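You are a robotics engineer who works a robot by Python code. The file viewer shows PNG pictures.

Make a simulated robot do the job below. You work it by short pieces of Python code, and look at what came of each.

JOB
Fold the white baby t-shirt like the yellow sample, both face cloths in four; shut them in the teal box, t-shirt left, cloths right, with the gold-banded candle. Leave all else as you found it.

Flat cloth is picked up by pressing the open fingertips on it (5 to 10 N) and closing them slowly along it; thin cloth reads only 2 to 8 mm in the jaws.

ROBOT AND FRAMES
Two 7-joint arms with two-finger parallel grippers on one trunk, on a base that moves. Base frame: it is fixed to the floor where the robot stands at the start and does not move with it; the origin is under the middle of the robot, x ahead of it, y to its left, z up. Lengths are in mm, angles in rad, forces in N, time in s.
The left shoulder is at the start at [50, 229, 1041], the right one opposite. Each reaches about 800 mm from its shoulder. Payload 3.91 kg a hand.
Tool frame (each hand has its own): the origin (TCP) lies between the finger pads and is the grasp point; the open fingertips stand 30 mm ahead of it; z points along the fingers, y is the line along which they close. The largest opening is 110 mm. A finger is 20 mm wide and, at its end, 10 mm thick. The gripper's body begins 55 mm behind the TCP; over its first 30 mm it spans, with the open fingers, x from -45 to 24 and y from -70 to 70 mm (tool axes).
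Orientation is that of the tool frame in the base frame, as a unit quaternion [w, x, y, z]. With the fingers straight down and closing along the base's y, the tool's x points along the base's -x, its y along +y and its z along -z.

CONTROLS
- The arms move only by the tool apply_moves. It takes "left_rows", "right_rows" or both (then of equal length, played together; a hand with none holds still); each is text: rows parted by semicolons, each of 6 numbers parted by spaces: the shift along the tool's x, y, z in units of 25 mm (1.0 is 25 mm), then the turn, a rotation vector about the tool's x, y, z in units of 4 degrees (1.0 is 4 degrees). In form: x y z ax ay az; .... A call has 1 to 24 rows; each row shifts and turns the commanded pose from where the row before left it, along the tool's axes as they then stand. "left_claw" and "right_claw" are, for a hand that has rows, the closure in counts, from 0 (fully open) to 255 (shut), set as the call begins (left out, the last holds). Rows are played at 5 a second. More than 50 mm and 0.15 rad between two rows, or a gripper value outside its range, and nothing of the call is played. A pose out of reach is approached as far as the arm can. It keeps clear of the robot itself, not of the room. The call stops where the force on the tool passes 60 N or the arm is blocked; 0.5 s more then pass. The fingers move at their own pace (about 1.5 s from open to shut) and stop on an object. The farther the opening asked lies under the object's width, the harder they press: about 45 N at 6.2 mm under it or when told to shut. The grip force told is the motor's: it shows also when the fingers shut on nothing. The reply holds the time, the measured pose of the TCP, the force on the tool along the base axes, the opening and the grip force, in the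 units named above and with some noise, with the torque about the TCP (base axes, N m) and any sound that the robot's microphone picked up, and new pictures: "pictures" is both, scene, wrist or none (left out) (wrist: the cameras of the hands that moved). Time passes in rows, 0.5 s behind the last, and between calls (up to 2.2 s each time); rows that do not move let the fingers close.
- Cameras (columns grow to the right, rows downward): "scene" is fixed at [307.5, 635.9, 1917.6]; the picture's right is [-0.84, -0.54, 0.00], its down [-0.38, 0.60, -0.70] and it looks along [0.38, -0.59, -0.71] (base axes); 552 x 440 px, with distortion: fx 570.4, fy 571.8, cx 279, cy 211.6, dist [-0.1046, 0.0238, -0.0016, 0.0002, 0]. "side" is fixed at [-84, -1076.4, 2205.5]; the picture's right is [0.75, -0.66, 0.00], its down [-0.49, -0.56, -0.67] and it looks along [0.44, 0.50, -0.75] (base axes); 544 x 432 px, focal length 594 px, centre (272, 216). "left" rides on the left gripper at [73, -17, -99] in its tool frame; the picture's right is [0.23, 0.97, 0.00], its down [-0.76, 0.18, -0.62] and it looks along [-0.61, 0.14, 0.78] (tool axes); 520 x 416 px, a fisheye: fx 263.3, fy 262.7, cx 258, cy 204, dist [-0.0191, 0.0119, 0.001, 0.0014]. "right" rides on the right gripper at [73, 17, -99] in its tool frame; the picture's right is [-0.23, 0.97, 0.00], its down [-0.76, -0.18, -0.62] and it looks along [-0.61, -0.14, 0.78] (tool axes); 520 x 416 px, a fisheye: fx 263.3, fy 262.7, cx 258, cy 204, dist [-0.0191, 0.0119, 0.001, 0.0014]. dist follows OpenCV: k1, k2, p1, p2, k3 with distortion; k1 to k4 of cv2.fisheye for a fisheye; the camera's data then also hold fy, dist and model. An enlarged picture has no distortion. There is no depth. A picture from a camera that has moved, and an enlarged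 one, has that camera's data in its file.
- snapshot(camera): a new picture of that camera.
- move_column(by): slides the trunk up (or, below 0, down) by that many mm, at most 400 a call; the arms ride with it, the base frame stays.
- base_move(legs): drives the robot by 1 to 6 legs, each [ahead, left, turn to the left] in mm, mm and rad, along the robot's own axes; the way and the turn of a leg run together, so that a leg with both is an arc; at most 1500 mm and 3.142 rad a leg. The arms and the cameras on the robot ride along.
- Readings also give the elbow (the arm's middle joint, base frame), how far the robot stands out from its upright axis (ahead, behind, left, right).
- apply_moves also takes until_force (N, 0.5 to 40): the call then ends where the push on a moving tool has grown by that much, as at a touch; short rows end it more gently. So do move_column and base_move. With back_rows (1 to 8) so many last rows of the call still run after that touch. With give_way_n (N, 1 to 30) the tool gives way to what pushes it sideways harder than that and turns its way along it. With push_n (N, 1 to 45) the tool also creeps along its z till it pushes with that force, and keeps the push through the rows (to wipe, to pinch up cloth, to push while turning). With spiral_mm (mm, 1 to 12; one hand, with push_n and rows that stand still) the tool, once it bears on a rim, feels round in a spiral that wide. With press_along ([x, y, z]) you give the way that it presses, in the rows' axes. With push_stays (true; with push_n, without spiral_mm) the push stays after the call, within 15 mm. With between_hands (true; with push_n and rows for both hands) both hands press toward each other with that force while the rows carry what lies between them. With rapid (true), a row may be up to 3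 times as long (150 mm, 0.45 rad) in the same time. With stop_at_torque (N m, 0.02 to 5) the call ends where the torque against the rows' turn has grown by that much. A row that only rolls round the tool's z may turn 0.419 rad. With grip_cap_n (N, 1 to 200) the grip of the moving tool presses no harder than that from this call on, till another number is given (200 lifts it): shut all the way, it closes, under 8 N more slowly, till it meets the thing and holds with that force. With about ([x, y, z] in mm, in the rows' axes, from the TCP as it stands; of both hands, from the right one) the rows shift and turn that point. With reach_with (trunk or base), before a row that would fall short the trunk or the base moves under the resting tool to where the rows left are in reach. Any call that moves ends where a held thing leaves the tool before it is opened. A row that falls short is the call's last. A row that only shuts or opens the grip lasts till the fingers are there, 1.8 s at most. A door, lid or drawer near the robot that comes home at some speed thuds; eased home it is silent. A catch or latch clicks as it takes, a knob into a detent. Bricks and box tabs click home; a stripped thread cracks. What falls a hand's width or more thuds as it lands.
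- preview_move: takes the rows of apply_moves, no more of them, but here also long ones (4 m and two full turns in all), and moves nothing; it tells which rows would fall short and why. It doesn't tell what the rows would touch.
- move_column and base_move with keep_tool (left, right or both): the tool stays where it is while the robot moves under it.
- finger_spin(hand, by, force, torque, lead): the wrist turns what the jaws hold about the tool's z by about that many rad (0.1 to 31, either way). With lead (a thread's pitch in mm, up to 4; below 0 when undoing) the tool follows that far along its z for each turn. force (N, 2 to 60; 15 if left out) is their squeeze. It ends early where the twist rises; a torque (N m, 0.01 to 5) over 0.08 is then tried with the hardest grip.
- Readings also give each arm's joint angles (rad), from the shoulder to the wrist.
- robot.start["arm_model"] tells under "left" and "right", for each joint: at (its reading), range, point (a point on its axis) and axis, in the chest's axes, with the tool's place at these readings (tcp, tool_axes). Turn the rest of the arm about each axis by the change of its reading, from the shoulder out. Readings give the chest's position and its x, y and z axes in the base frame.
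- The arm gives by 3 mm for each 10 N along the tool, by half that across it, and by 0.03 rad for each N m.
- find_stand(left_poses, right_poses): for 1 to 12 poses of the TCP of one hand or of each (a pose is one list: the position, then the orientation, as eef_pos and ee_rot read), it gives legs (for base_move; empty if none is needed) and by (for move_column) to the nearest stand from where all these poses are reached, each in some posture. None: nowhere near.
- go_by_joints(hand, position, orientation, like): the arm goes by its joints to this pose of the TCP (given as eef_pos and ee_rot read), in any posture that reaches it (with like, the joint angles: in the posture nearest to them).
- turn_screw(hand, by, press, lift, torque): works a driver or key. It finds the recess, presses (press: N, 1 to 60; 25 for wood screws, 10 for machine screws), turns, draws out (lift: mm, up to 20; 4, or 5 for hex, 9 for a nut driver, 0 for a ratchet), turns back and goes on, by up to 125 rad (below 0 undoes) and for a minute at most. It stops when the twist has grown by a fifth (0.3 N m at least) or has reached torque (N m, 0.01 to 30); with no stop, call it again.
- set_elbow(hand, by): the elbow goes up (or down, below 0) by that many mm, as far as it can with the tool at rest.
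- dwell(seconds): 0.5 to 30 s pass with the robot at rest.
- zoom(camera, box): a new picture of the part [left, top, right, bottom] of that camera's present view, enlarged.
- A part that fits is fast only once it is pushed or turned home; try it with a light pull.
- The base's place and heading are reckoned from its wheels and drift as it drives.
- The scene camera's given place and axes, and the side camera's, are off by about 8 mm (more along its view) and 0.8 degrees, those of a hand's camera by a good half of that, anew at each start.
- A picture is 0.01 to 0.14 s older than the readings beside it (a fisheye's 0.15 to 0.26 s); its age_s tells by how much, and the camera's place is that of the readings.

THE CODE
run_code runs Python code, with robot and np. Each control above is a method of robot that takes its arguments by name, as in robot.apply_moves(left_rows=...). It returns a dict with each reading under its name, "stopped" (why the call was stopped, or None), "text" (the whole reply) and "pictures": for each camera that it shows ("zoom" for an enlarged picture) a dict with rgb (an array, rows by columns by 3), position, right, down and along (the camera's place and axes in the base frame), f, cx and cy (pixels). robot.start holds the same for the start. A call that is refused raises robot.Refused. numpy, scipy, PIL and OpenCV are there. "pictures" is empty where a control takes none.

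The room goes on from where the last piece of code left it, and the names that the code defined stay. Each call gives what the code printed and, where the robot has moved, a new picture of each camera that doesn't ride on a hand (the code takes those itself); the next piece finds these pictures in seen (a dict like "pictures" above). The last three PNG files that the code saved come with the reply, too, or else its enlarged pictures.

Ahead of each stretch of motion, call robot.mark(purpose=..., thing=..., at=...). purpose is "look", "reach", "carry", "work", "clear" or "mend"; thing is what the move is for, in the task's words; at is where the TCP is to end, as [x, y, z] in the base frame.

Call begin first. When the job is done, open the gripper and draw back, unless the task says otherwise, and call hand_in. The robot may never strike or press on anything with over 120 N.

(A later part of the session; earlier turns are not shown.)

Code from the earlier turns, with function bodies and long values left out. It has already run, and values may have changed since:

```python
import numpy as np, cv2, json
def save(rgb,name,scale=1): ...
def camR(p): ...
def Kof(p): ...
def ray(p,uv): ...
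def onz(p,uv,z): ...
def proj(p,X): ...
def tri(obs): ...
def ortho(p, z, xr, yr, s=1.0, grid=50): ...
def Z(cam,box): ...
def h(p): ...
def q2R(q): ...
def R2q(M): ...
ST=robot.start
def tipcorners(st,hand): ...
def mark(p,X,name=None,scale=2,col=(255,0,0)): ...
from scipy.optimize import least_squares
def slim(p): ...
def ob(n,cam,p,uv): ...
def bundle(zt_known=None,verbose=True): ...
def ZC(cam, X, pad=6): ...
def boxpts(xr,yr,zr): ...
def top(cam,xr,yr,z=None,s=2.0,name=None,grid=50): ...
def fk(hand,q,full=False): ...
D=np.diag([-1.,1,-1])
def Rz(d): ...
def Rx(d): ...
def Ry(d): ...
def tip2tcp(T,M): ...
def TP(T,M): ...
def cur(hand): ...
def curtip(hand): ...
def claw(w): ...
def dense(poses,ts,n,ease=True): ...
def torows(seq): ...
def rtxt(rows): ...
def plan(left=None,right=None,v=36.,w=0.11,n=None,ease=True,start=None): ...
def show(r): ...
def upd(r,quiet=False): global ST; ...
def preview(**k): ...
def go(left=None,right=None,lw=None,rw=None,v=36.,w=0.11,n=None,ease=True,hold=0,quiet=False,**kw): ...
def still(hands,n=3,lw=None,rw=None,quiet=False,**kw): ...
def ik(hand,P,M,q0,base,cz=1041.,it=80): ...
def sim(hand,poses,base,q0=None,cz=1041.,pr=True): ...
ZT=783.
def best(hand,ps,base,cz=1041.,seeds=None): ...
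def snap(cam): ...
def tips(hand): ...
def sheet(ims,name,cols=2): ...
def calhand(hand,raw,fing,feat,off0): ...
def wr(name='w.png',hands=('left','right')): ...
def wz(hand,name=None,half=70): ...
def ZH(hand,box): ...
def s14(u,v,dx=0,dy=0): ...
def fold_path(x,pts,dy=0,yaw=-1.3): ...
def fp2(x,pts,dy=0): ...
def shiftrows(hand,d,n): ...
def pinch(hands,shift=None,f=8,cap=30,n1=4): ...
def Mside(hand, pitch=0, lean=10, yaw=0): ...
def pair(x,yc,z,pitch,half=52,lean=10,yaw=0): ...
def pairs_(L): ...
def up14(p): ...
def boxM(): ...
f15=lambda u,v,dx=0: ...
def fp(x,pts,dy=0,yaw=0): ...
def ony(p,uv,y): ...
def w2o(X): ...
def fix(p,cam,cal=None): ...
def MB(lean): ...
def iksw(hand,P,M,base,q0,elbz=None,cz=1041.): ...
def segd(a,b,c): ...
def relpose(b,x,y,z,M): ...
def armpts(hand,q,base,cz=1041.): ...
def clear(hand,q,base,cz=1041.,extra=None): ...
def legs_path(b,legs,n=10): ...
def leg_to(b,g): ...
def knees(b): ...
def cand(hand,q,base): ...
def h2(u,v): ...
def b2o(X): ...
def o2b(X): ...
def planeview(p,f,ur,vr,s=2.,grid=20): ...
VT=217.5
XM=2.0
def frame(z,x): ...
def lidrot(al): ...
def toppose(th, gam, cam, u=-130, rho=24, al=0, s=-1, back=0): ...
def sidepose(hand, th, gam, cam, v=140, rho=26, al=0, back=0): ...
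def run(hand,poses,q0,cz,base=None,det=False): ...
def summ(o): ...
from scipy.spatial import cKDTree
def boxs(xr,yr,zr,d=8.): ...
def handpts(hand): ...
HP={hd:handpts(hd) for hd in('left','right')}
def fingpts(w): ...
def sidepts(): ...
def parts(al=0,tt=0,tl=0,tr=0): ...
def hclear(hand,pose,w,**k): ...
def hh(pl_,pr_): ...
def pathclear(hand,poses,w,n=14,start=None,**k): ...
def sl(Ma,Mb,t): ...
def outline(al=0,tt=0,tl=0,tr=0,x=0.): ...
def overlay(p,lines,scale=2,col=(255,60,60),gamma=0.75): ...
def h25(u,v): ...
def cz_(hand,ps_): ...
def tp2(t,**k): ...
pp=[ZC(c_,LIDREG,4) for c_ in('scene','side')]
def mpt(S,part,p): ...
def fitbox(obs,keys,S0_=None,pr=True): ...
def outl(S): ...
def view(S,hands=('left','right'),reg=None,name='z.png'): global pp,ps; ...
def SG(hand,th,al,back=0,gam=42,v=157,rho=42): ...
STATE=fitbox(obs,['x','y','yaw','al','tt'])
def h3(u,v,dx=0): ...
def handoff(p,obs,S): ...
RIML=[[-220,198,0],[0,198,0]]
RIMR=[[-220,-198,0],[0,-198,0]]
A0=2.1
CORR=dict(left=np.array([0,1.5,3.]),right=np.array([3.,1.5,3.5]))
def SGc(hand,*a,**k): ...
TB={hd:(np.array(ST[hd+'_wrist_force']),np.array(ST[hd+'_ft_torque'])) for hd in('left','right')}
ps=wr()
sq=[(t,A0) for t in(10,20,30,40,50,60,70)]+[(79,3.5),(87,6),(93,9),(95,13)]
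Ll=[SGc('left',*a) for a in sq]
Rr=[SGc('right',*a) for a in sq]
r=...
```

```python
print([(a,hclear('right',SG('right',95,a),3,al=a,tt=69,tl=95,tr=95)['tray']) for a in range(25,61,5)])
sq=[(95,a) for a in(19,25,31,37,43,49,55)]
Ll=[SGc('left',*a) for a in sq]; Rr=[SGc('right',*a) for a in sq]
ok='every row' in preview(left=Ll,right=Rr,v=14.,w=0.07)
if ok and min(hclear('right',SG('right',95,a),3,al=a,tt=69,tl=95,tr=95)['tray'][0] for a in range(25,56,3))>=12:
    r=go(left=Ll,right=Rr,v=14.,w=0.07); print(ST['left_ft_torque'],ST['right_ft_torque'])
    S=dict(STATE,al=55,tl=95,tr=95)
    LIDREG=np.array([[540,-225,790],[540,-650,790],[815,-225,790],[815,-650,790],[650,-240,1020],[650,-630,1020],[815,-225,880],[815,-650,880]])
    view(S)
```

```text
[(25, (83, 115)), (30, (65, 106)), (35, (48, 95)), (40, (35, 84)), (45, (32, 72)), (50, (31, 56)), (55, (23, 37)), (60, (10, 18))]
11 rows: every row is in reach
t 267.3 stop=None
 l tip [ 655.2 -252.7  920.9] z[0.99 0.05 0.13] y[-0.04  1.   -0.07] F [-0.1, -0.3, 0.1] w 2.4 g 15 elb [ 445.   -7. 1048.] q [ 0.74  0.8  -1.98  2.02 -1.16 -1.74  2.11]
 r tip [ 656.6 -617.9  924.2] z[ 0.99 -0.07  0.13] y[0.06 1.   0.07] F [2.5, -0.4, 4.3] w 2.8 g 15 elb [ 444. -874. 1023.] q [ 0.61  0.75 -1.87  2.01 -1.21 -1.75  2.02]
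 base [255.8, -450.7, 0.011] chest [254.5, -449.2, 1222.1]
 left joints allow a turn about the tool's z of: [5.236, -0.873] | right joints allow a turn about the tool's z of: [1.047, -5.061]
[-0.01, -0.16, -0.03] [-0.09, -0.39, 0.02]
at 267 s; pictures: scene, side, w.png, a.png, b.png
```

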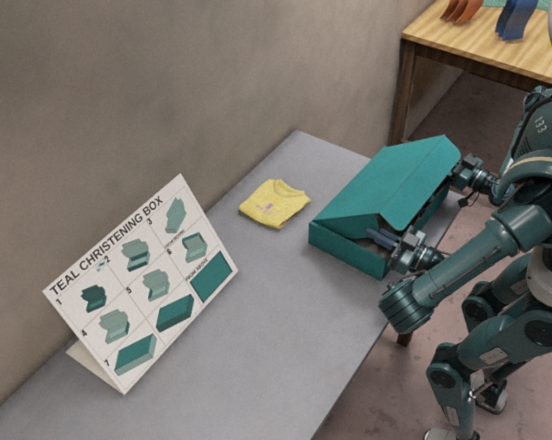

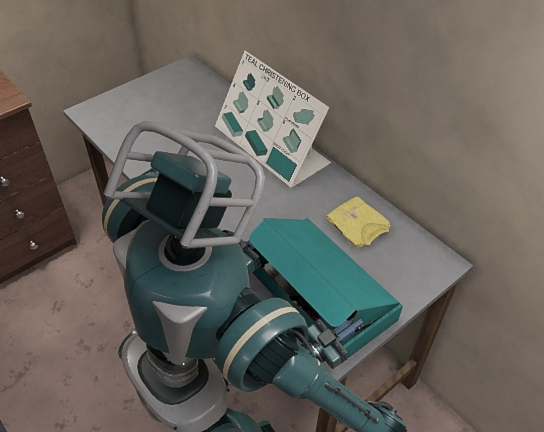

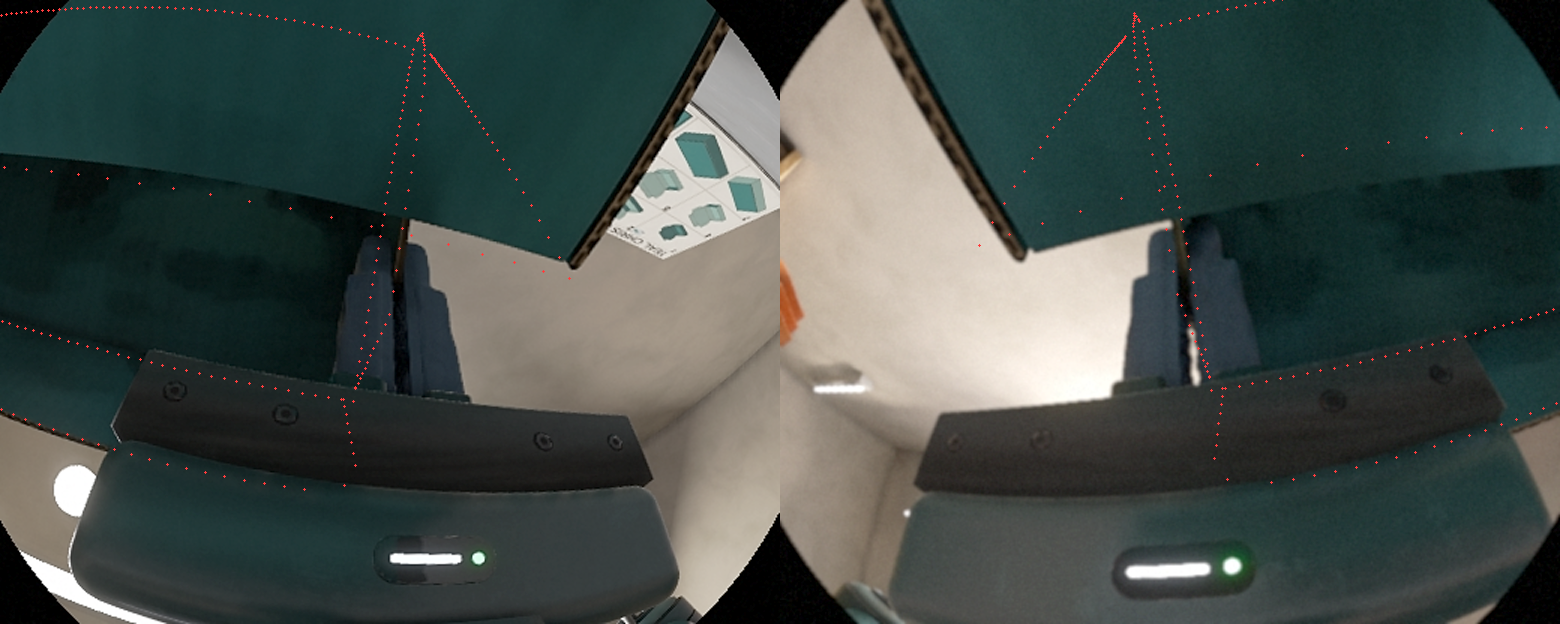

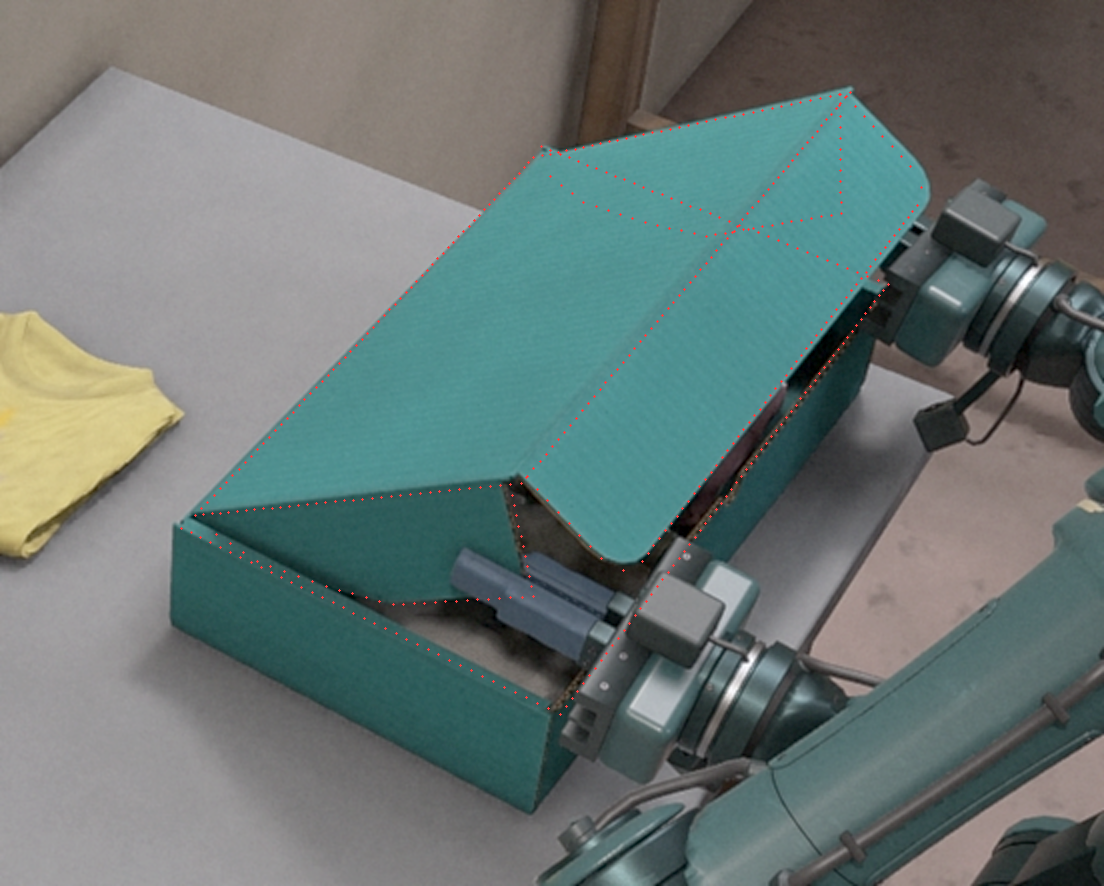

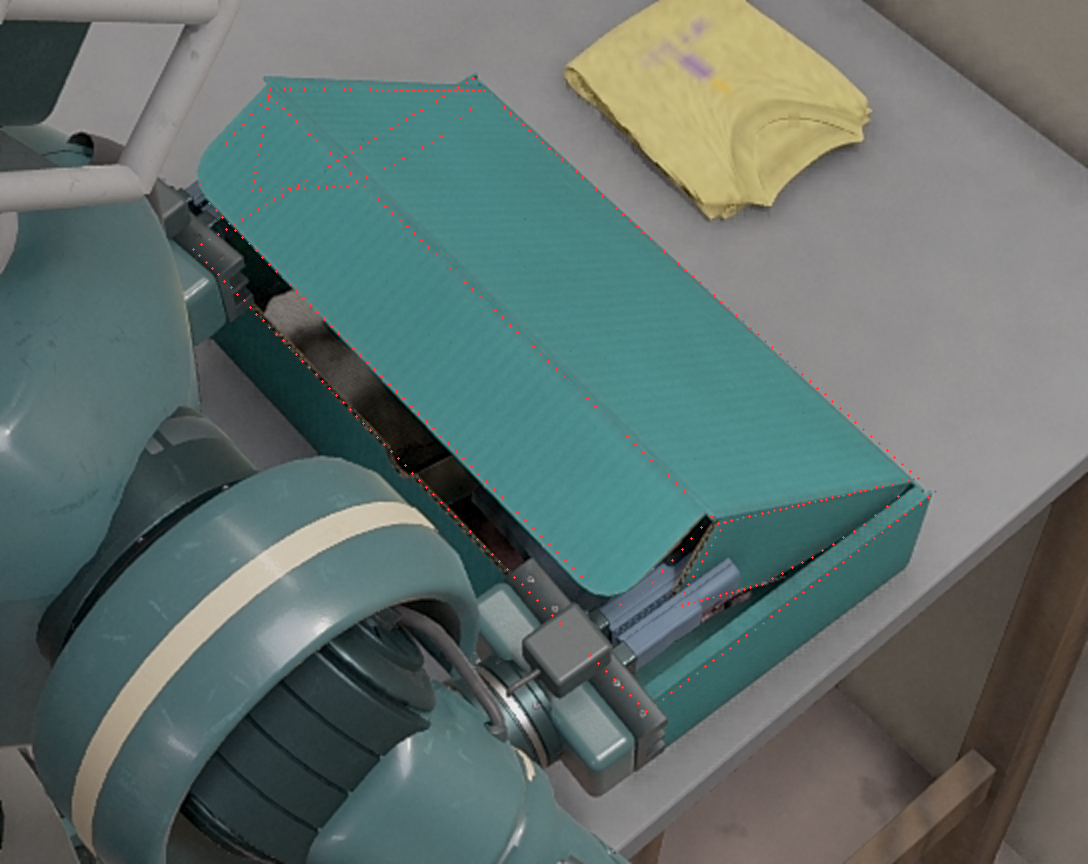

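```python
A_,B_=pp
obs=[(A_,h2(517,478),'lid',[3,186,VT+1]),(B_,h2(264,78),'lid',[3,186,VT+1]),(A_,h2(850,89),'lid',[3,-186,VT+1]),(B_,h2(710,517),'lid',[3,-186,VT+1]),
 (A_,h2(172,624),'tray',[3,198,-78]),(A_,h2(532,812),'tray',[-220,198,-78]),(A_,h2(549,712),'tray',[-220,198,0]),(A_,h2(176,524),'tray',[3,198,0]),(B_,h2(928,494),'tray',[3,-198,0]),(B_,h2(476,75),'tray',[3,198,0]),(B_,h2(912,563),'tray',[3,-198,-78]),
 (A_,h2(700,491),'top',[[0,-160,68.5],[0,160,68.5]]),(A_,h2(850,302),'top',[[0,-160,68.5],[0,160,68.5]]),(B_,h2(300,294),'top',[[0,-160,68.5],[0,160,68.5]]),(B_,h2(520,519),'top',[[0,-160,68.5],[0,160,68.5]])]
STATE=fitbox(obs,['x','y','yaw','al','tt'],dict(STATE,al=55,tl=95,tr=95))
BO=np.array([STATE['x'],STATE['y'],861.]); BYAW=STATE['yaw']; A1=STATE['al']
def onlid(al,u=35,v=135,up=0,M=None):
    a=np.radians(al); C=np.array([XM-v*np.sin(a)+1.5*np.cos(a)+9,u,v*np.cos(a)+1.5*np.sin(a)+up])
    return TP(b2o(C),Rz(BYAW)@(D if M is None else M))
P0,M0=cur('left'); T0=curtip('left')
def exitway(hand,Mend):
    s=1 if hand=='left' else -1; P0,M0=cur(hand); T0=curtip(hand)
    return [TP(T0+[-50,0,2],sl(M0,Mend,.03)),TP(T0+[-66,s*42,14],sl(M0,Mend,.15))]
Ml=Rz(BYAW)@D
Ll=exitway('left',Ml)+[TP(T0+[-55,55,85],sl(M0,Ml,.5)),TP(b2o([-150,150,165]),sl(M0,Ml,.88)),onlid(A1,up=45),onlid(A1,up=8)]
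print(pathclear('left',Ll,30,n=30,al=A1,tt=69,tl=88,tr=95))
o=run('left',Ll+[onlid(a) for a in(70,90)],ST['left_joint angles'],1223); print(summ(o))
for a in o: print('   %.0f %.2f m %.2f j%d'%a[:4],np.round(a[4]),np.round(a[5]),np.round(a[6],2))
preview(left=Ll,v=30.,w=0.12)
```

```text
{'x': 806.0, 'y': -437.9, 'yaw': -1.1, 'al': 54.8, 'tt': 56.6, 'tl': 95.0, 'tr': 95.0} rms 1.1 max 2.6
{'lid': (68, 6), 'top': (5, 10), 'fl': (49, 6), 'fr': (171, 192), 'tray': (26, 38)}
err 133/0.32 margin 0.02(j3) q4 1.63..2.49
   0 0.00 m 0.19 j5 [ 428.    0. 1044.] [ 386. -264.  906.] [ 0.66  0.84 -2.04  2.13 -1.24 -1.81  2.05]
   0 0.00 m 0.15 j3 [ 399.   48. 1099.] [ 371. -219.  963.] [ 0.74  1.09 -2.11  2.36 -1.11 -1.67  2.05]
   133 0.32 m 0.02 j3 [ 319.   90. 1213.] [ 493. -137. 1120.] [ 1.33  1.56 -1.83  2.49  0.24 -1.26  1.53]
   0 0.00 m 0.34 j3 [5.200e+02 1.000e+00 1.232e+03] [ 614. -285. 1241.] [ 1.61  0.84 -1.55  2.17  1.43 -1.54  1.31]
   0 0.00 m 0.46 j5 [ 597. -122. 1212.] [ 708. -401. 1205.] [ 1.53  0.37 -1.58  1.64  1.53 -1.55  1.24]
   0 0.00 m 0.52 j5 [ 596. -123. 1194.] [ 708. -401. 1168.] [ 1.48  0.37 -1.62  1.63  1.48 -1.49  1.23]
   0 0.00 m 0.58 j5 [ 592. -121. 1174.] [ 691. -401. 1129.] [ 1.41  0.38 -1.67  1.67  1.41 -1.43  1.28]
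   0 0.00 m 0.65 j5 [ 588. -123. 1151.] [ 683. -401. 1083.] [ 1.34  0.37 -1.72  1.65  1.33 -1.36  1.29]
21 rows: left hand would fall short: row 7, 8, 9, 10, 11, 12, 13, 14, 15, 16, 17 (row 7: joint 4 at its end (1 is at the shoulder); short by 24.0 mm and 0.14 rad; another posture of the arm reaches the last pose; with reach_with the robot looks for a place from which the rows are in reach)
at 267 s; pictures: scene, side
```

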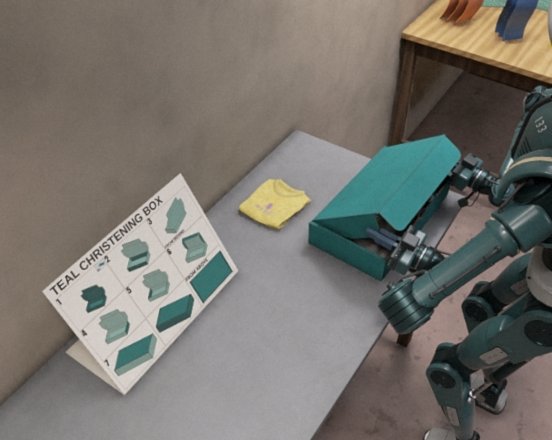

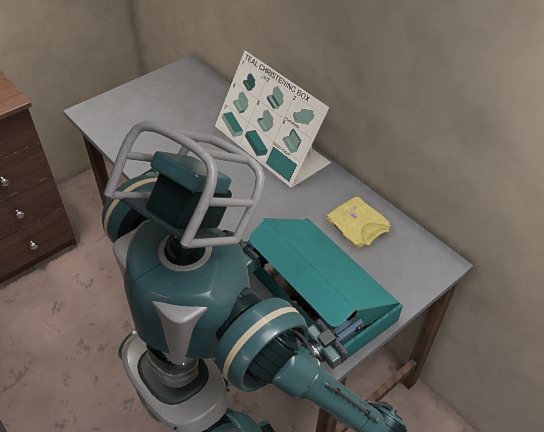

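```python
STATE['tt']=68.6
def Mh(hand,pitch,yaw):
    # pitch: 90 fingers level ahead, 0 straight down; yaw>0 turns the fingers toward the middle
    s=1 if hand=='left' else -1
    return Rz(BYAW-s*yaw)@Ry(-pitch)@D
def bp(hand,x,u,z,pitch,yaw):
    s=1 if hand=='left' else -1
    return TP(b2o([x,s*u,z]),Mh(hand,pitch,yaw))
print(np.round(o2b(curtip('left'))),np.round(o2b(curtip('right'))))
PT={k:cKDTree(v) for k,v in parts(al=A1,tt=69,tl=88,tr=88).items()}; ALLP=cKDTree(np.concatenate(list(parts(al=A1,tt=69,tl=88,tr=88).values())))
def pc2(hand,poses,w,n=26,skip=0):
    seq,_=plan(**{hand:poses},n=n); b=[];f=[]
    for P,M in seq[hand][skip:]:
        b.append(ALLP.query(o2b(HP[hand]@M.T+P))[0].min()); f.append(ALLP.query(o2b(fingpts(w)@M.T+P))[0].min())
    return np.round(b).astype(int),np.round(f).astype(int)
for c in [dict(a=(-212,228,66,92,22),b=(-185,255,95,65,42),c=(-140,215,150,25,35)),dict(a=(-210,232,62,94,28),b=(-170,265,85,62,45),c=(-130,215,150,20,30)),dict(a=(-208,238,62,95,20),b=(-150,275,80,58,30),c=(-120,215,145,18,20))]:
    Ll=[TP(curtip('left')+[-48,0,0],cur('left')[1])]+[bp('left',*c[k]) for k in 'abc']+[onlid(A1,u=70,up=48),onlid(A1,up=8)]
    b,f=pc2('left',Ll,26); print(b,f,sep='\n'); print(summ(run('left',Ll,ST['left_joint angles'],1223))); preview(left=Ll,v=32.,w=0.13)
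```

```text
[-154.  182.   60.] [-146. -183.   63.]
[  6  29  50  59  63  68  75  84  87  90  94  99 102 102 104 102 102  99
  96  96  98  99 100 101  97  82  68]
[ 4  5 11 15 20 18 24 31 37 44 50 52 50 44 36 33 30 29 32 37 41 43 42 41
 35 21  7]
err 163/0.85 margin 0.02(j6) q4 1.94..2.25
26 rows: left hand would fall short: row 15, 19, 20, 21, 22, 23, 24 (row 15: joint 2 at its end (1 is at the shoulder); short by 9.0 mm and 0.07 rad; another posture of the arm reaches the last pose; with reach_with the robot looks for a place from which the rows are in reach)
[  6  30  51  59  62  66  74  84  92  93  94  97 103 101  96  94  96  98
  98  98  99 100 100 101  97  82  68]
[ 4  5 12 15 19 20 24 33 40 47 52 56 58 56 50 43 40 36 34 38 41 43 43 41
 36 21  7]
err 163/0.85 margin 0.02(j6) q4 1.94..2.19
27 rows: left hand would fall short: row 15, 16, 17, 18, 19, 20, 21, 22, 23, 24 (row 15: joint 2, 7 at its end (1 is at the shoulder); short by 5.0 mm and 0.035 rad; another posture of the arm reaches the last pose; with reach_with the robot looks for a place from which the rows are in reach)
[  6  27  49  57  61  65  73  83  82  79  76  77  81  79  75  74  77  83
  90  93  96  98 100 101  95  81  68]
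[ 4  5 10 14 18 18 26 37 44 50 55 61 65 65 61 54 47 41 37 38 41 43 42 40
 33 20  7]
err 0/0.00 margin 0.18(j5) q4 1.63..2.24
25 rows: left hand would fall short: row 19, 20, 21, 22, 23, 24 (row 19: joint 1, 2 at its end (1 is at the shoulder); short by 5.0 mm and 0.017 rad; another posture of the arm reaches the last pose; with reach_with the robot looks for a place from which the rows are in reach)
at 267 s; pictures: scene, side
```

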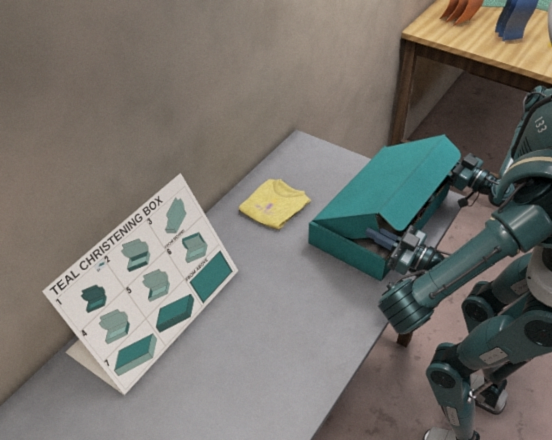

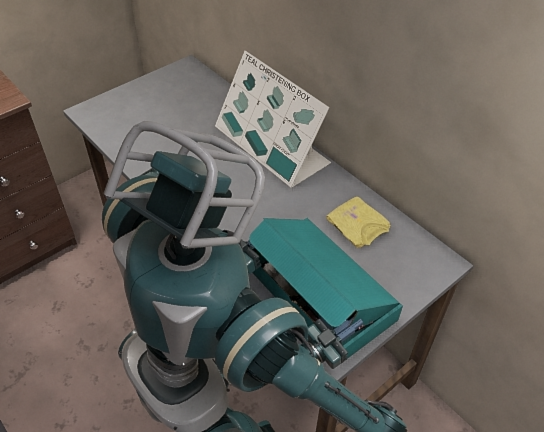

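```python
cands=[dict(a=(-206,235,58,97,4),b=(-130,275,62,70,4),c=(-100,225,130,25,2)),dict(a=(-206,240,55,97,0),b=(-120,280,55,68,0),c=(-95,230,125,22,0)),dict(a=(-206,240,58,95,8),b=(-130,278,62,65,10),c=(-105,225,130,20,6)),dict(a=(-205,245,58,97,0),b=(-110,285,60,75,-5),c=(-85,235,130,30,-5))]
for c in cands:
    Ll=[TP(curtip('left')+[-48,0,0],cur('left')[1])]+[bp('left',*c[k]) for k in 'abc']+[onlid(A1,u=70,up=45),onlid(A1,up=8)]
    b,f=pc2('left',Ll,26); print(b,f,sep='\n'); print(summ(run('left',Ll,ST['left_joint angles'],1223))); preview(left=Ll,v=32.,w=0.13)
```

```text
[ 6 26 45 54 60 65 60 46 32 33 35 32 28 24 24 37 54 68 75 81 87 91 95 98
 91 79 68]
[ 4  5  7 14 14 27 36 44 51 58 61 61 58 54 48 47 45 43 39 38 38 38 38 37
 30 18  7]
err 0/0.00 margin 0.18(j5) q4 1.63..2.27
22 rows: every row is in reach
[ 6 26 46 54 58 61 55 39 27 30 29 29 26 22 18 33 52 68 76 81 86 91 94 98
 92 80 68]
[ 4  5  8 14 14 30 40 49 53 60 64 64 62 58 52 50 48 45 40 37 37 37 37 37
 31 18  7]
err 0/0.00 margin 0.18(j5) q4 1.63..2.25
23 rows: every row is in reach
[ 6 26 46 55 60 65 67 58 47 42 46 44 40 37 36 41 55 69 77 83 87 92 95 98
 92 80 68]
[ 4  5  8 14 14 26 38 45 54 61 66 67 64 60 54 49 44 41 37 36 37 38 38 37
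 31 18  7]
err 0/0.00 margin 0.18(j5) q4 1.63..2.27
23 rows: every row is in reach
[ 6 26 45 54 57 59 55 35 27 24 23 21 18 15 25 44 61 70 79 84 88 92 95 98
 91 79 68]
[ 4  5  7 14 12 27 42 50 58 62 62 61 58 54 56 58 57 53 47 45 42 40 38 37
 30 18  7]
err 0/0.00 margin 0.18(j5) q4 1.63..2.20
23 rows: every row is in reach
at 267 s; pictures: scene, side
```

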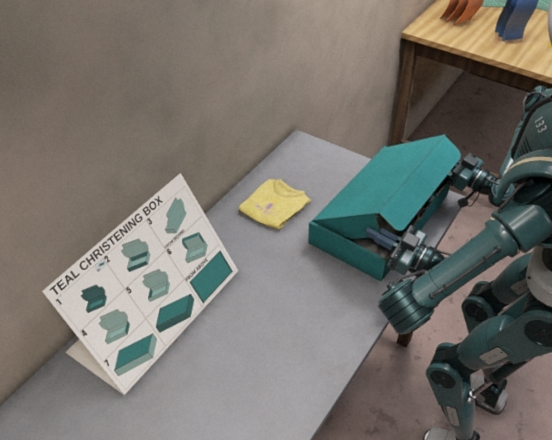

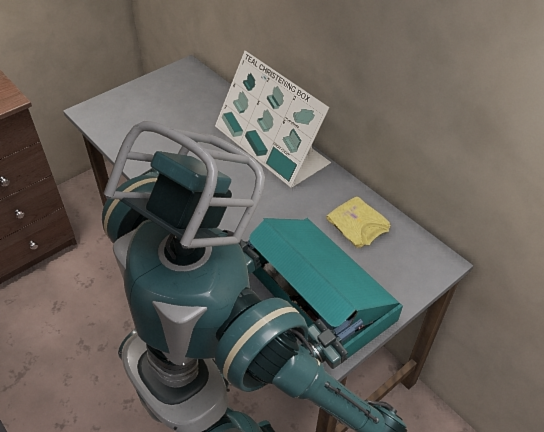

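```python
c=cands[2]
Ll=[TP(curtip('left')+[-48,0,0],cur('left')[1])]+[bp('left',*c[k]) for k in 'abc']+[onlid(A1,u=70,up=45),onlid(A1,up=14),onlid(A1,up=4)]
seq,_=plan(left=Ll,n=30); zmin=min((HP['left']@M.T+P)[:,2].min() for P,M in seq['left']); print(zmin)
if zmin>ZT+12:
    robot.mark(purpose='clear',thing='left side flap of the teal box lid',at=np.round(Ll[0][0]).tolist())
    r=robot.apply_moves(left_rows='0 0 0 0 0 0',left_claw=claw(26)); upd(r)
    robot.mark(purpose='reach',thing='lid of the teal box',at=np.round(Ll[-1][0]).tolist())
    r=go(left=Ll,v=32.,w=0.13); print(ST['left_ft_torque'],ST['right_ft_torque'])
    view(dict(STATE,tl=88))
```

```text
803.2799032152417
t 268.1 stop=None
 l tip [ 655.4 -252.6  921.5] z[0.99 0.05 0.12] y[-0.05  1.   -0.07] F [-0.1, -0.6, -0.2] w 25.6 g 0 elb [ 445.   -6. 1049.] q [ 0.74  0.81 -1.98  2.02 -1.16 -1.73  2.11]
 r tip [ 656.2 -617.7  923.5] z[ 0.99 -0.07  0.13] y[0.06 1.   0.07] F [2.1, 0.7, 2.1] w 2.4 g 14 elb [ 444. -874. 1023.] q [ 0.61  0.75 -1.87  2.01 -1.21 -1.75  2.02]
 base [255.8, -450.8, 0.011] chest [254.5, -449.2, 1222.1]
 left joints allow a turn about the tool's z of: [5.236, -0.873]
t 273.1 stop=None
 l tip [ 708.5 -401.1  943.8] z[ 0.  0. -1.] y[0.01 1.   0.  ] F [0.2, -0.3, -0.2] w 25.6 g 0 elb [ 597. -126. 1207.] q [ 1.52  0.36 -1.7   1.62  1.52 -1.43  1.24]
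 r tip [ 656.1 -617.8  922.4] z[ 0.99 -0.06  0.13] y[0.06 1.   0.07] F [0.0, 0.6, 1.4] w 2.4 g 14 elb [ 444. -873. 1023.] q [ 0.61  0.75 -1.87  2.01 -1.21 -1.75  2.02]
 base [255.8, -450.7, 0.011] chest [254.2, -449.4, 1222.9]
 left joints allow a turn about the tool's z of: [4.189, -1.745]
[0.05, 0.03, 0.01] [-0.12, -0.46, 0.01]
at 273 s; pictures: scene, side, w.png, a.png, b.png
```

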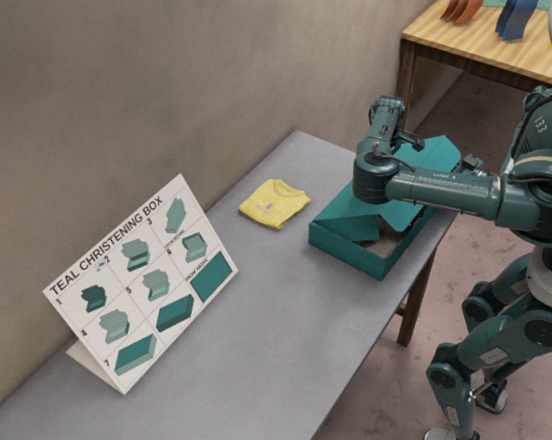

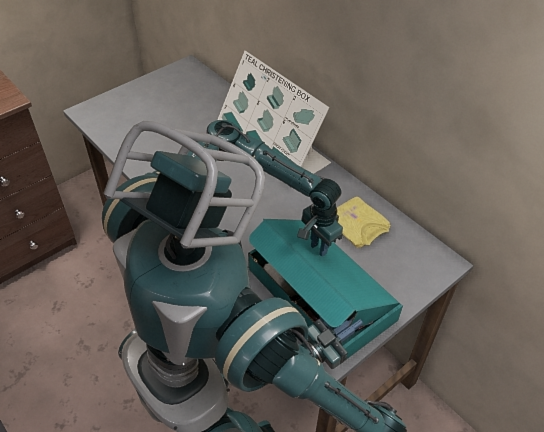

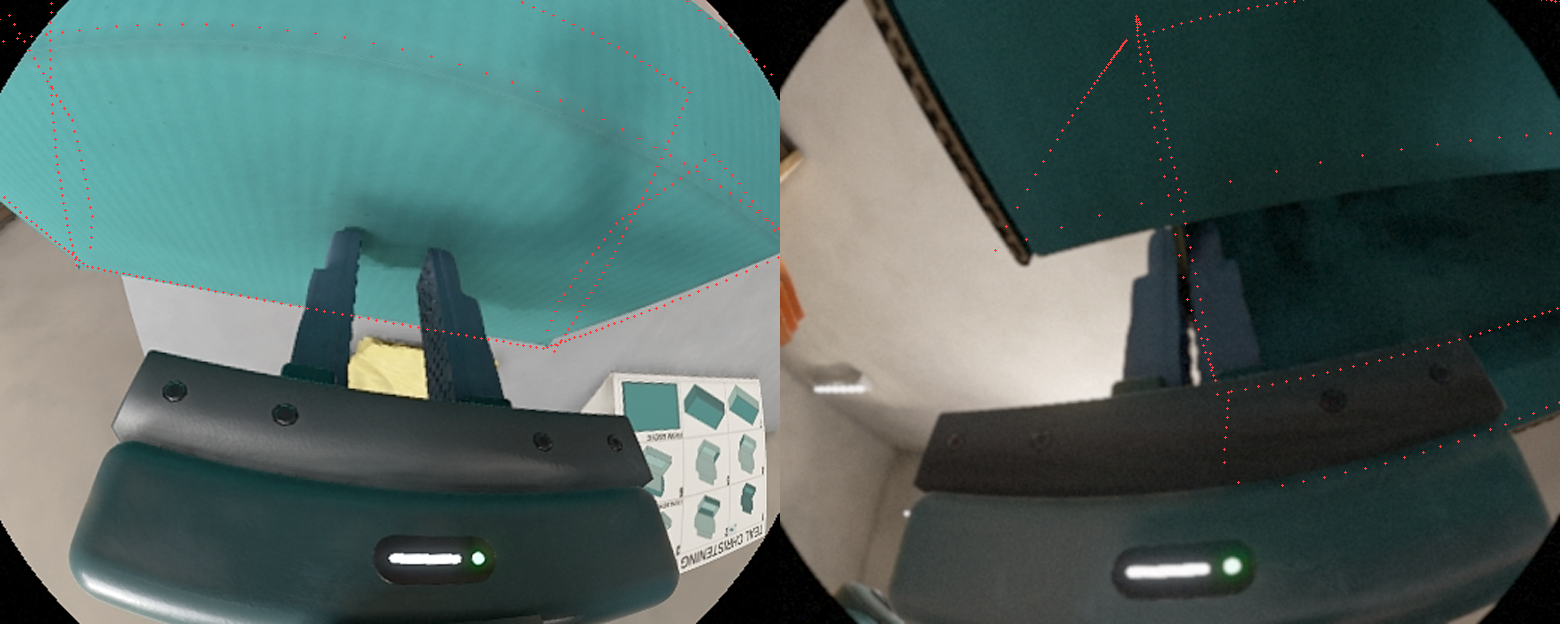

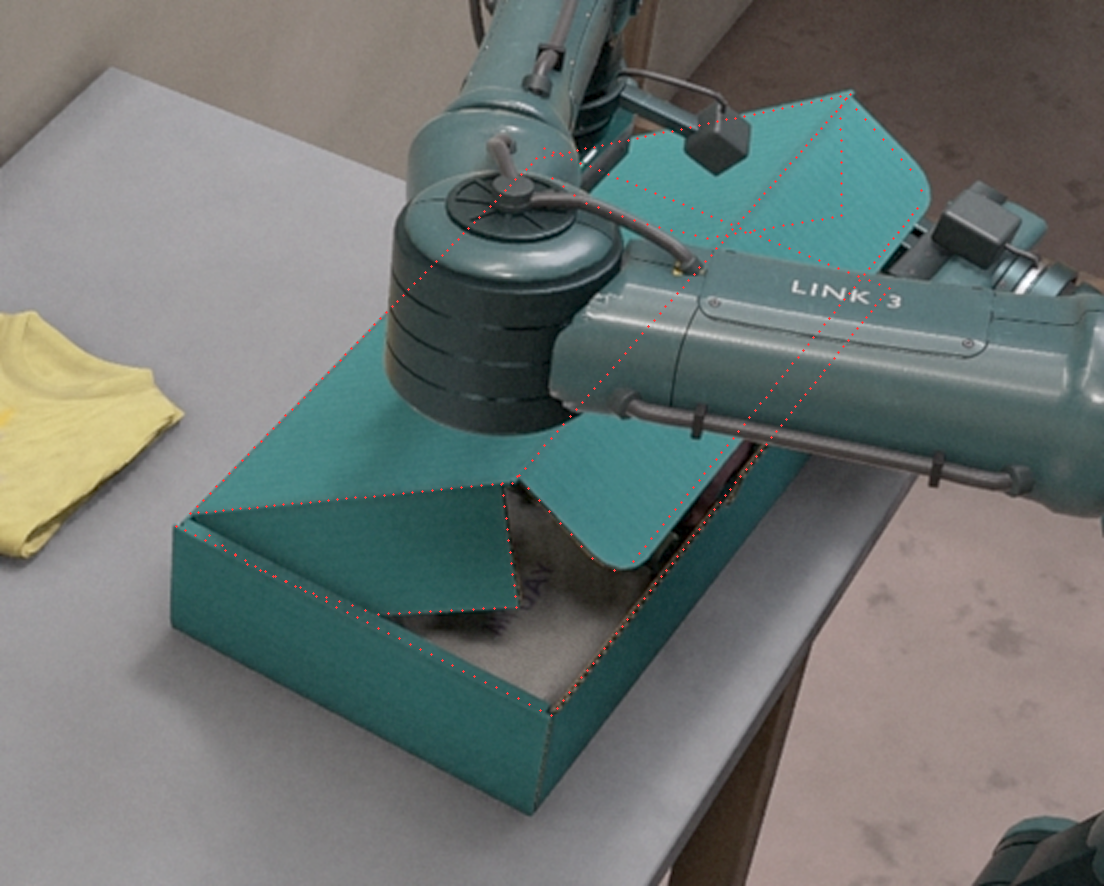

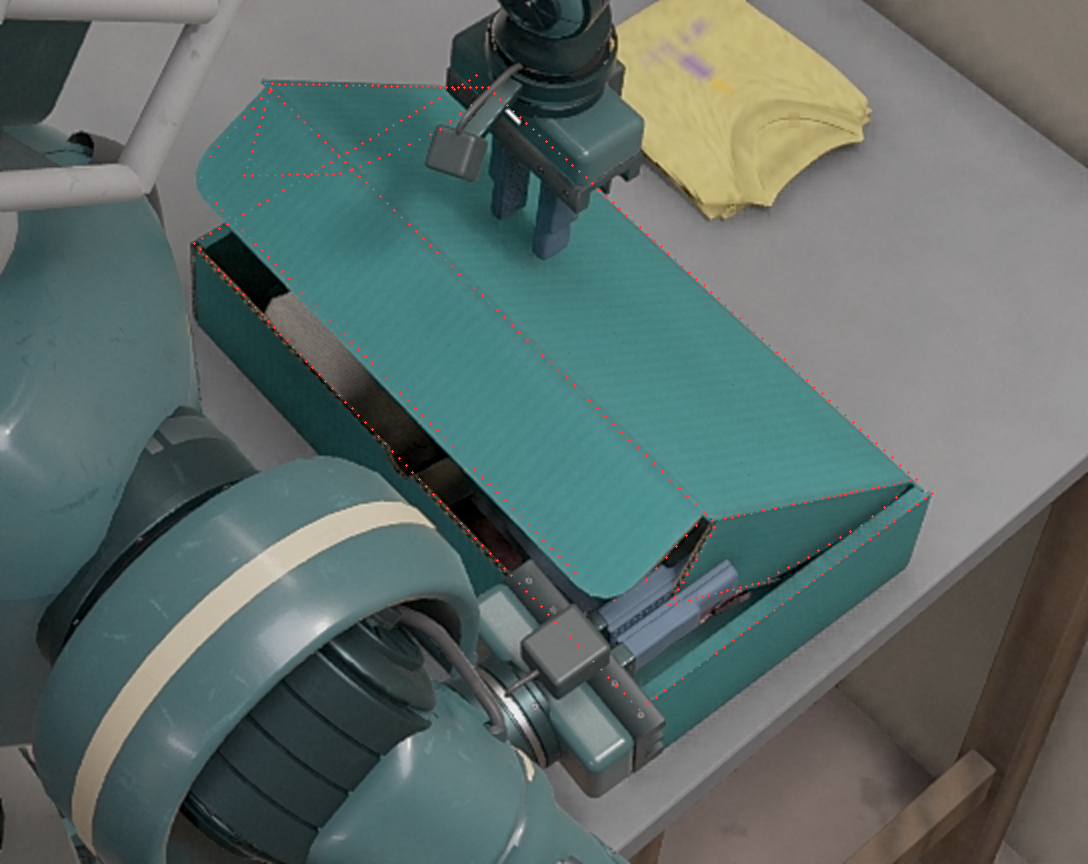

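```python
robot.mark(purpose='clear',thing='right side flap of the teal box lid',at=np.round(cur('right')[0]+[-112,0,0]).tolist())
r=robot.apply_moves(right_rows='0 0 0 0 0 0',right_claw=claw(26)); upd(r); print(ST['left_ft_torque'],ST['right_ft_torque'])
r=robot.base_move(legs=[[-112,0,0]],keep_tool='left'); upd(r); print(ST['left_ft_torque'],ST['right_ft_torque'])
view(dict(STATE,tl=88,tr=88))
```

```text
t 273.9 stop=None
 l tip [ 708.6 -401.2  944.1] z[ 0.  0. -1.] y[0.01 1.   0.  ] F [0.7, -0.6, 0.4] w 25.6 g 0 elb [ 597. -126. 1207.] q [ 1.53  0.36 -1.7   1.62  1.52 -1.43  1.24]
 r tip [ 655.6 -618.1  921.2] z[ 0.99 -0.07  0.12] y[0.06 1.   0.07] F [-0.1, 0.4, -1.5] w 25.6 g 0 elb [ 443. -873. 1023.] q [ 0.61  0.75 -1.86  2.01 -1.2  -1.75  2.02]
 base [255.8, -450.7, 0.011] chest [254.5, -449.5, 1222.9]
 right joints allow a turn about the tool's z of: [1.047, -5.061]
[0.03, 0.0, 0.02] [-0.06, -0.16, -0.1]
t 276.6 stop=None
 l tip [ 707.  -400.7  944.4] z[ 0.  0. -1.] y[0.01 1.   0.  ] F [0.3, -0.2, 1.6] w 25.6 g 0 elb [ 496. -189. 1201.] q [ 1.51  0.15 -1.67  1.02  1.57 -1.45  0.84]
 r tip [ 543.2 -619.1  921.3] z[ 0.99 -0.07  0.12] y[0.06 1.   0.07] F [-0.3, 0.4, -1.5] w 25.6 g 0 elb [ 331. -875. 1022.] q [ 0.61  0.75 -1.86  2.01 -1.2  -1.75  2.02]
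 base [142.6, -452.5, 0.019] chest [141.4, -451.3, 1221.7]
[0.03, 0.04, 0.0] [-0.06, -0.16, -0.09]
at 277 s; pictures: scene, side, w.png, a.png, b.png
```

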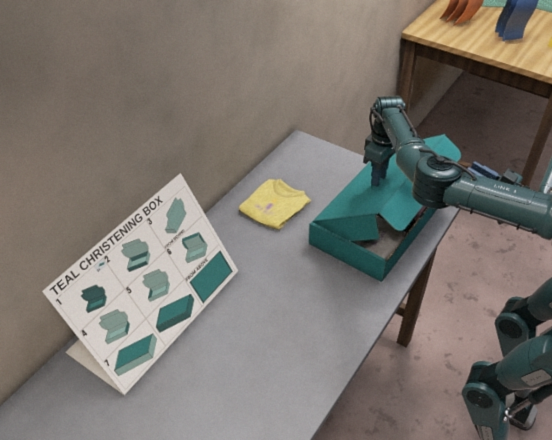

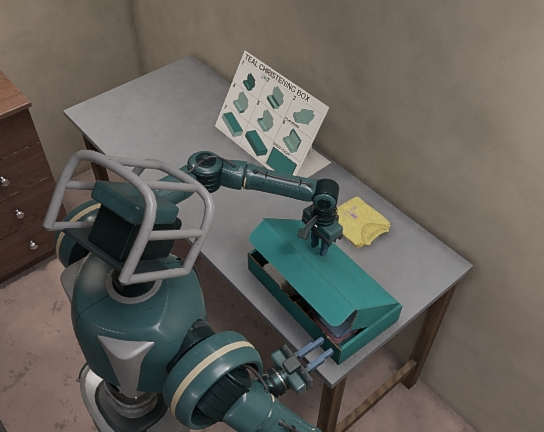

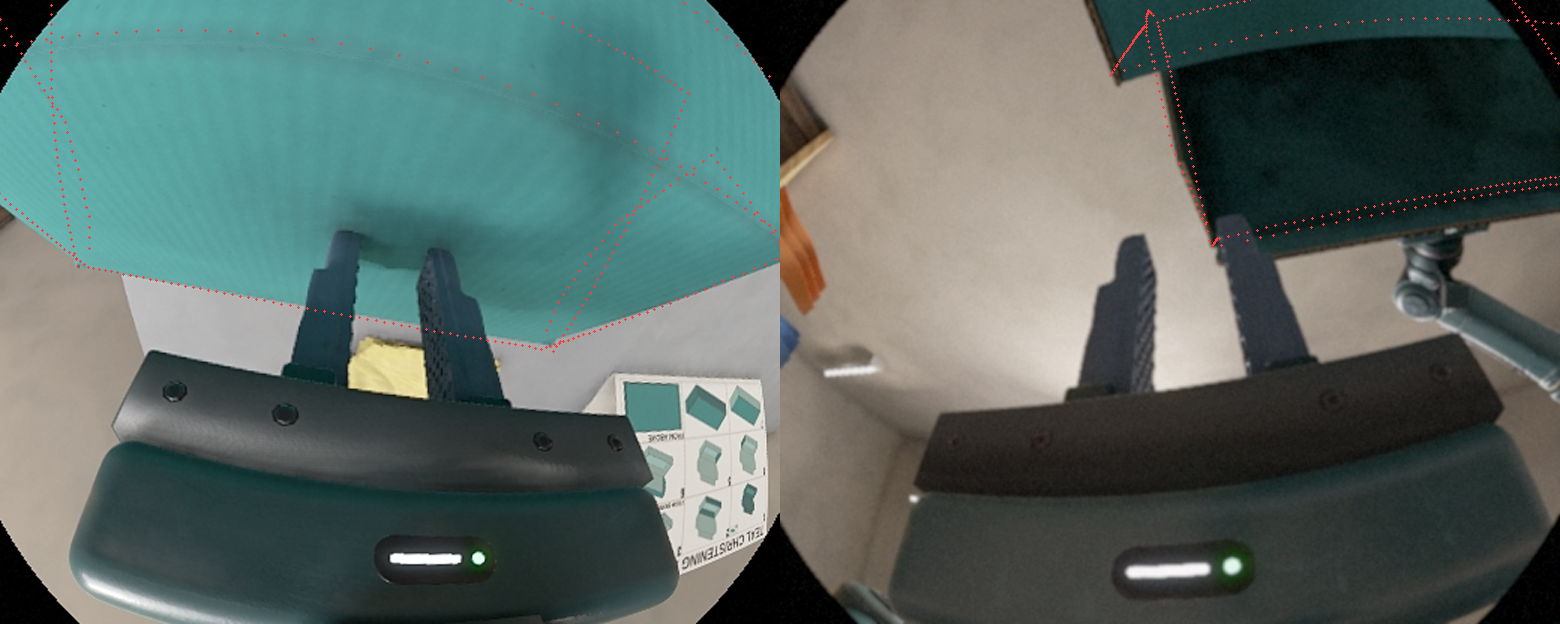

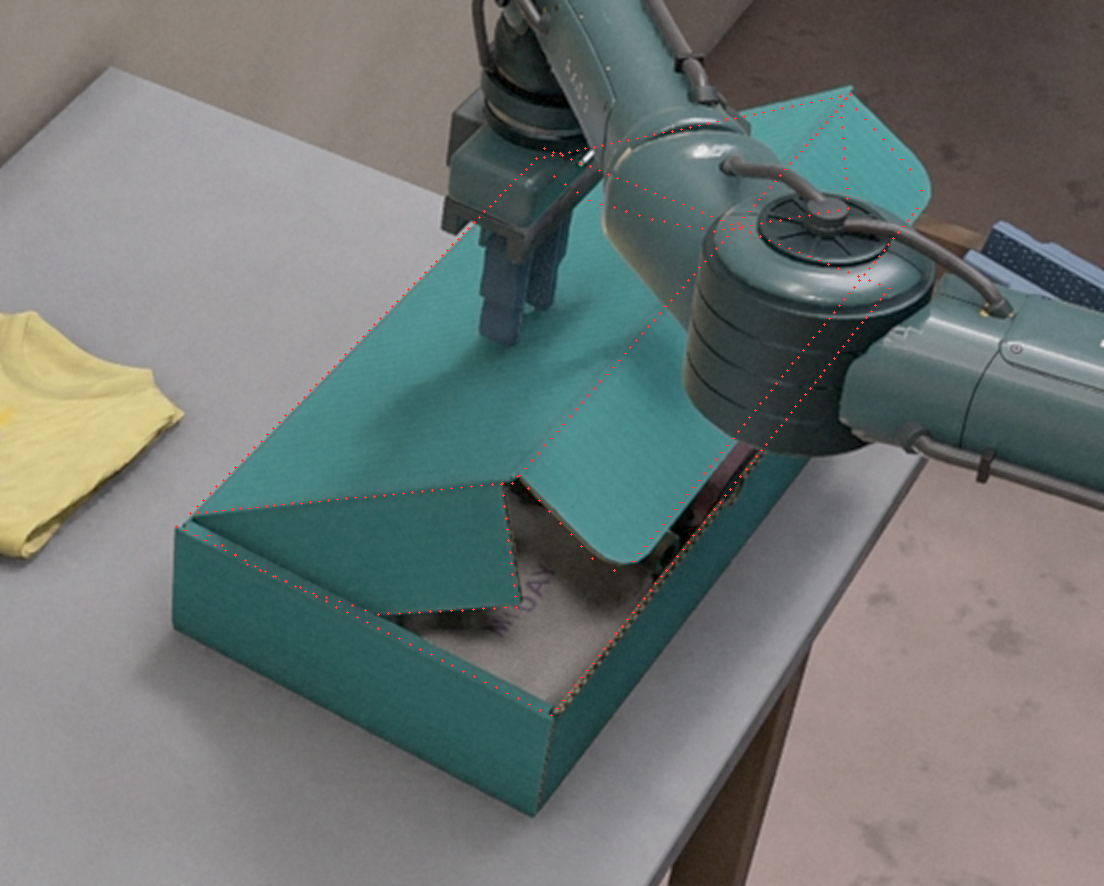

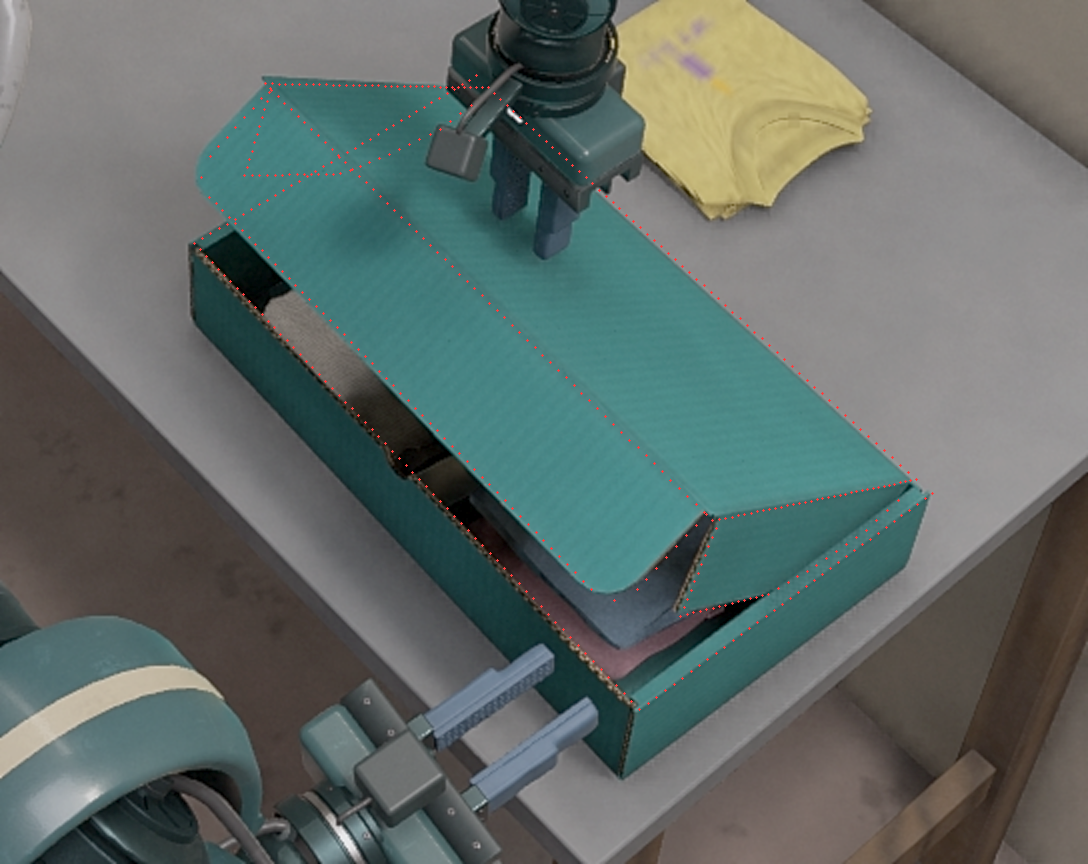

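```python
A_,B_=pp
obs=[(A_,h2(518,477),'lid',[3,186,VT+1]),(B_,h2(262,77),'lid',[3,186,VT+1]),(A_,h2(851,88),'lid',[3,-186,VT+1]),(B_,h2(709,513),'lid',[3,-186,VT+1]),
 (A_,h2(174,627),'tray',[3,198,-78]),(A_,h2(535,815),'tray',[-220,198,-78]),(A_,h2(552,714),'tray',[-220,198,0]),(A_,h2(177,527),'tray',[3,198,0]),(B_,h2(926,496),'tray',[3,-198,0]),(B_,h2(906,566),'tray',[3,-198,-78]),(B_,h2(633,708),'tray',[-220,-198,0]),(B_,h2(622,778),'tray',[-220,-198,-78]),(B_,h2(190,245),'tray',[-220,198,0]),
 (A_,h2(690,502),'top',[[0,-160,68.5],[0,160,68.5]]),(B_,h2(300,298),'top',[[0,-160,68.5],[0,160,68.5]]),(B_,h2(520,522),'top',[[0,-160,68.5],[0,160,68.5]]),(ps['right'],f15(1300,250,dx=780),'top',[[0,-160,68.5],[0,160,68.5]]),(ps['right'],f15(1500,218,dx=780),'top',[[0,-160,68.5],[0,160,68.5]])]
STATE=fitbox(obs,['x','y','yaw','al','tt'],dict(STATE,tl=88,tr=88))
ims=[]
for hd,cam in(('right','side'),('left','side'),('right','scene'),('left','scene')):
    T=np.array(tips(hd)).reshape(-1,3); c=T.mean(0)
    p=ZC(cam,c+np.array([[-50,-50,-30],[50,50,50],[50,-50,0],[-50,50,0]]),0)
    im=np.ascontiguousarray(p['rgb']).copy()
    for uv in proj(p,T): cv2.circle(im,(int(uv[0]),int(uv[1])),3,(255,0,0),-1)
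    ims.append(im)
sheet(ims[:2],'a.png'); sheet(ims[2:],'b.png')
```

```text
{'x': 804.0, 'y': -436.8, 'yaw': -1.1, 'al': 54.3, 'tt': 60.8, 'tl': 88.0, 'tr': 88.0} rms 1.1 max 2.5
at 277 s; pictures: a.png, b.png
```

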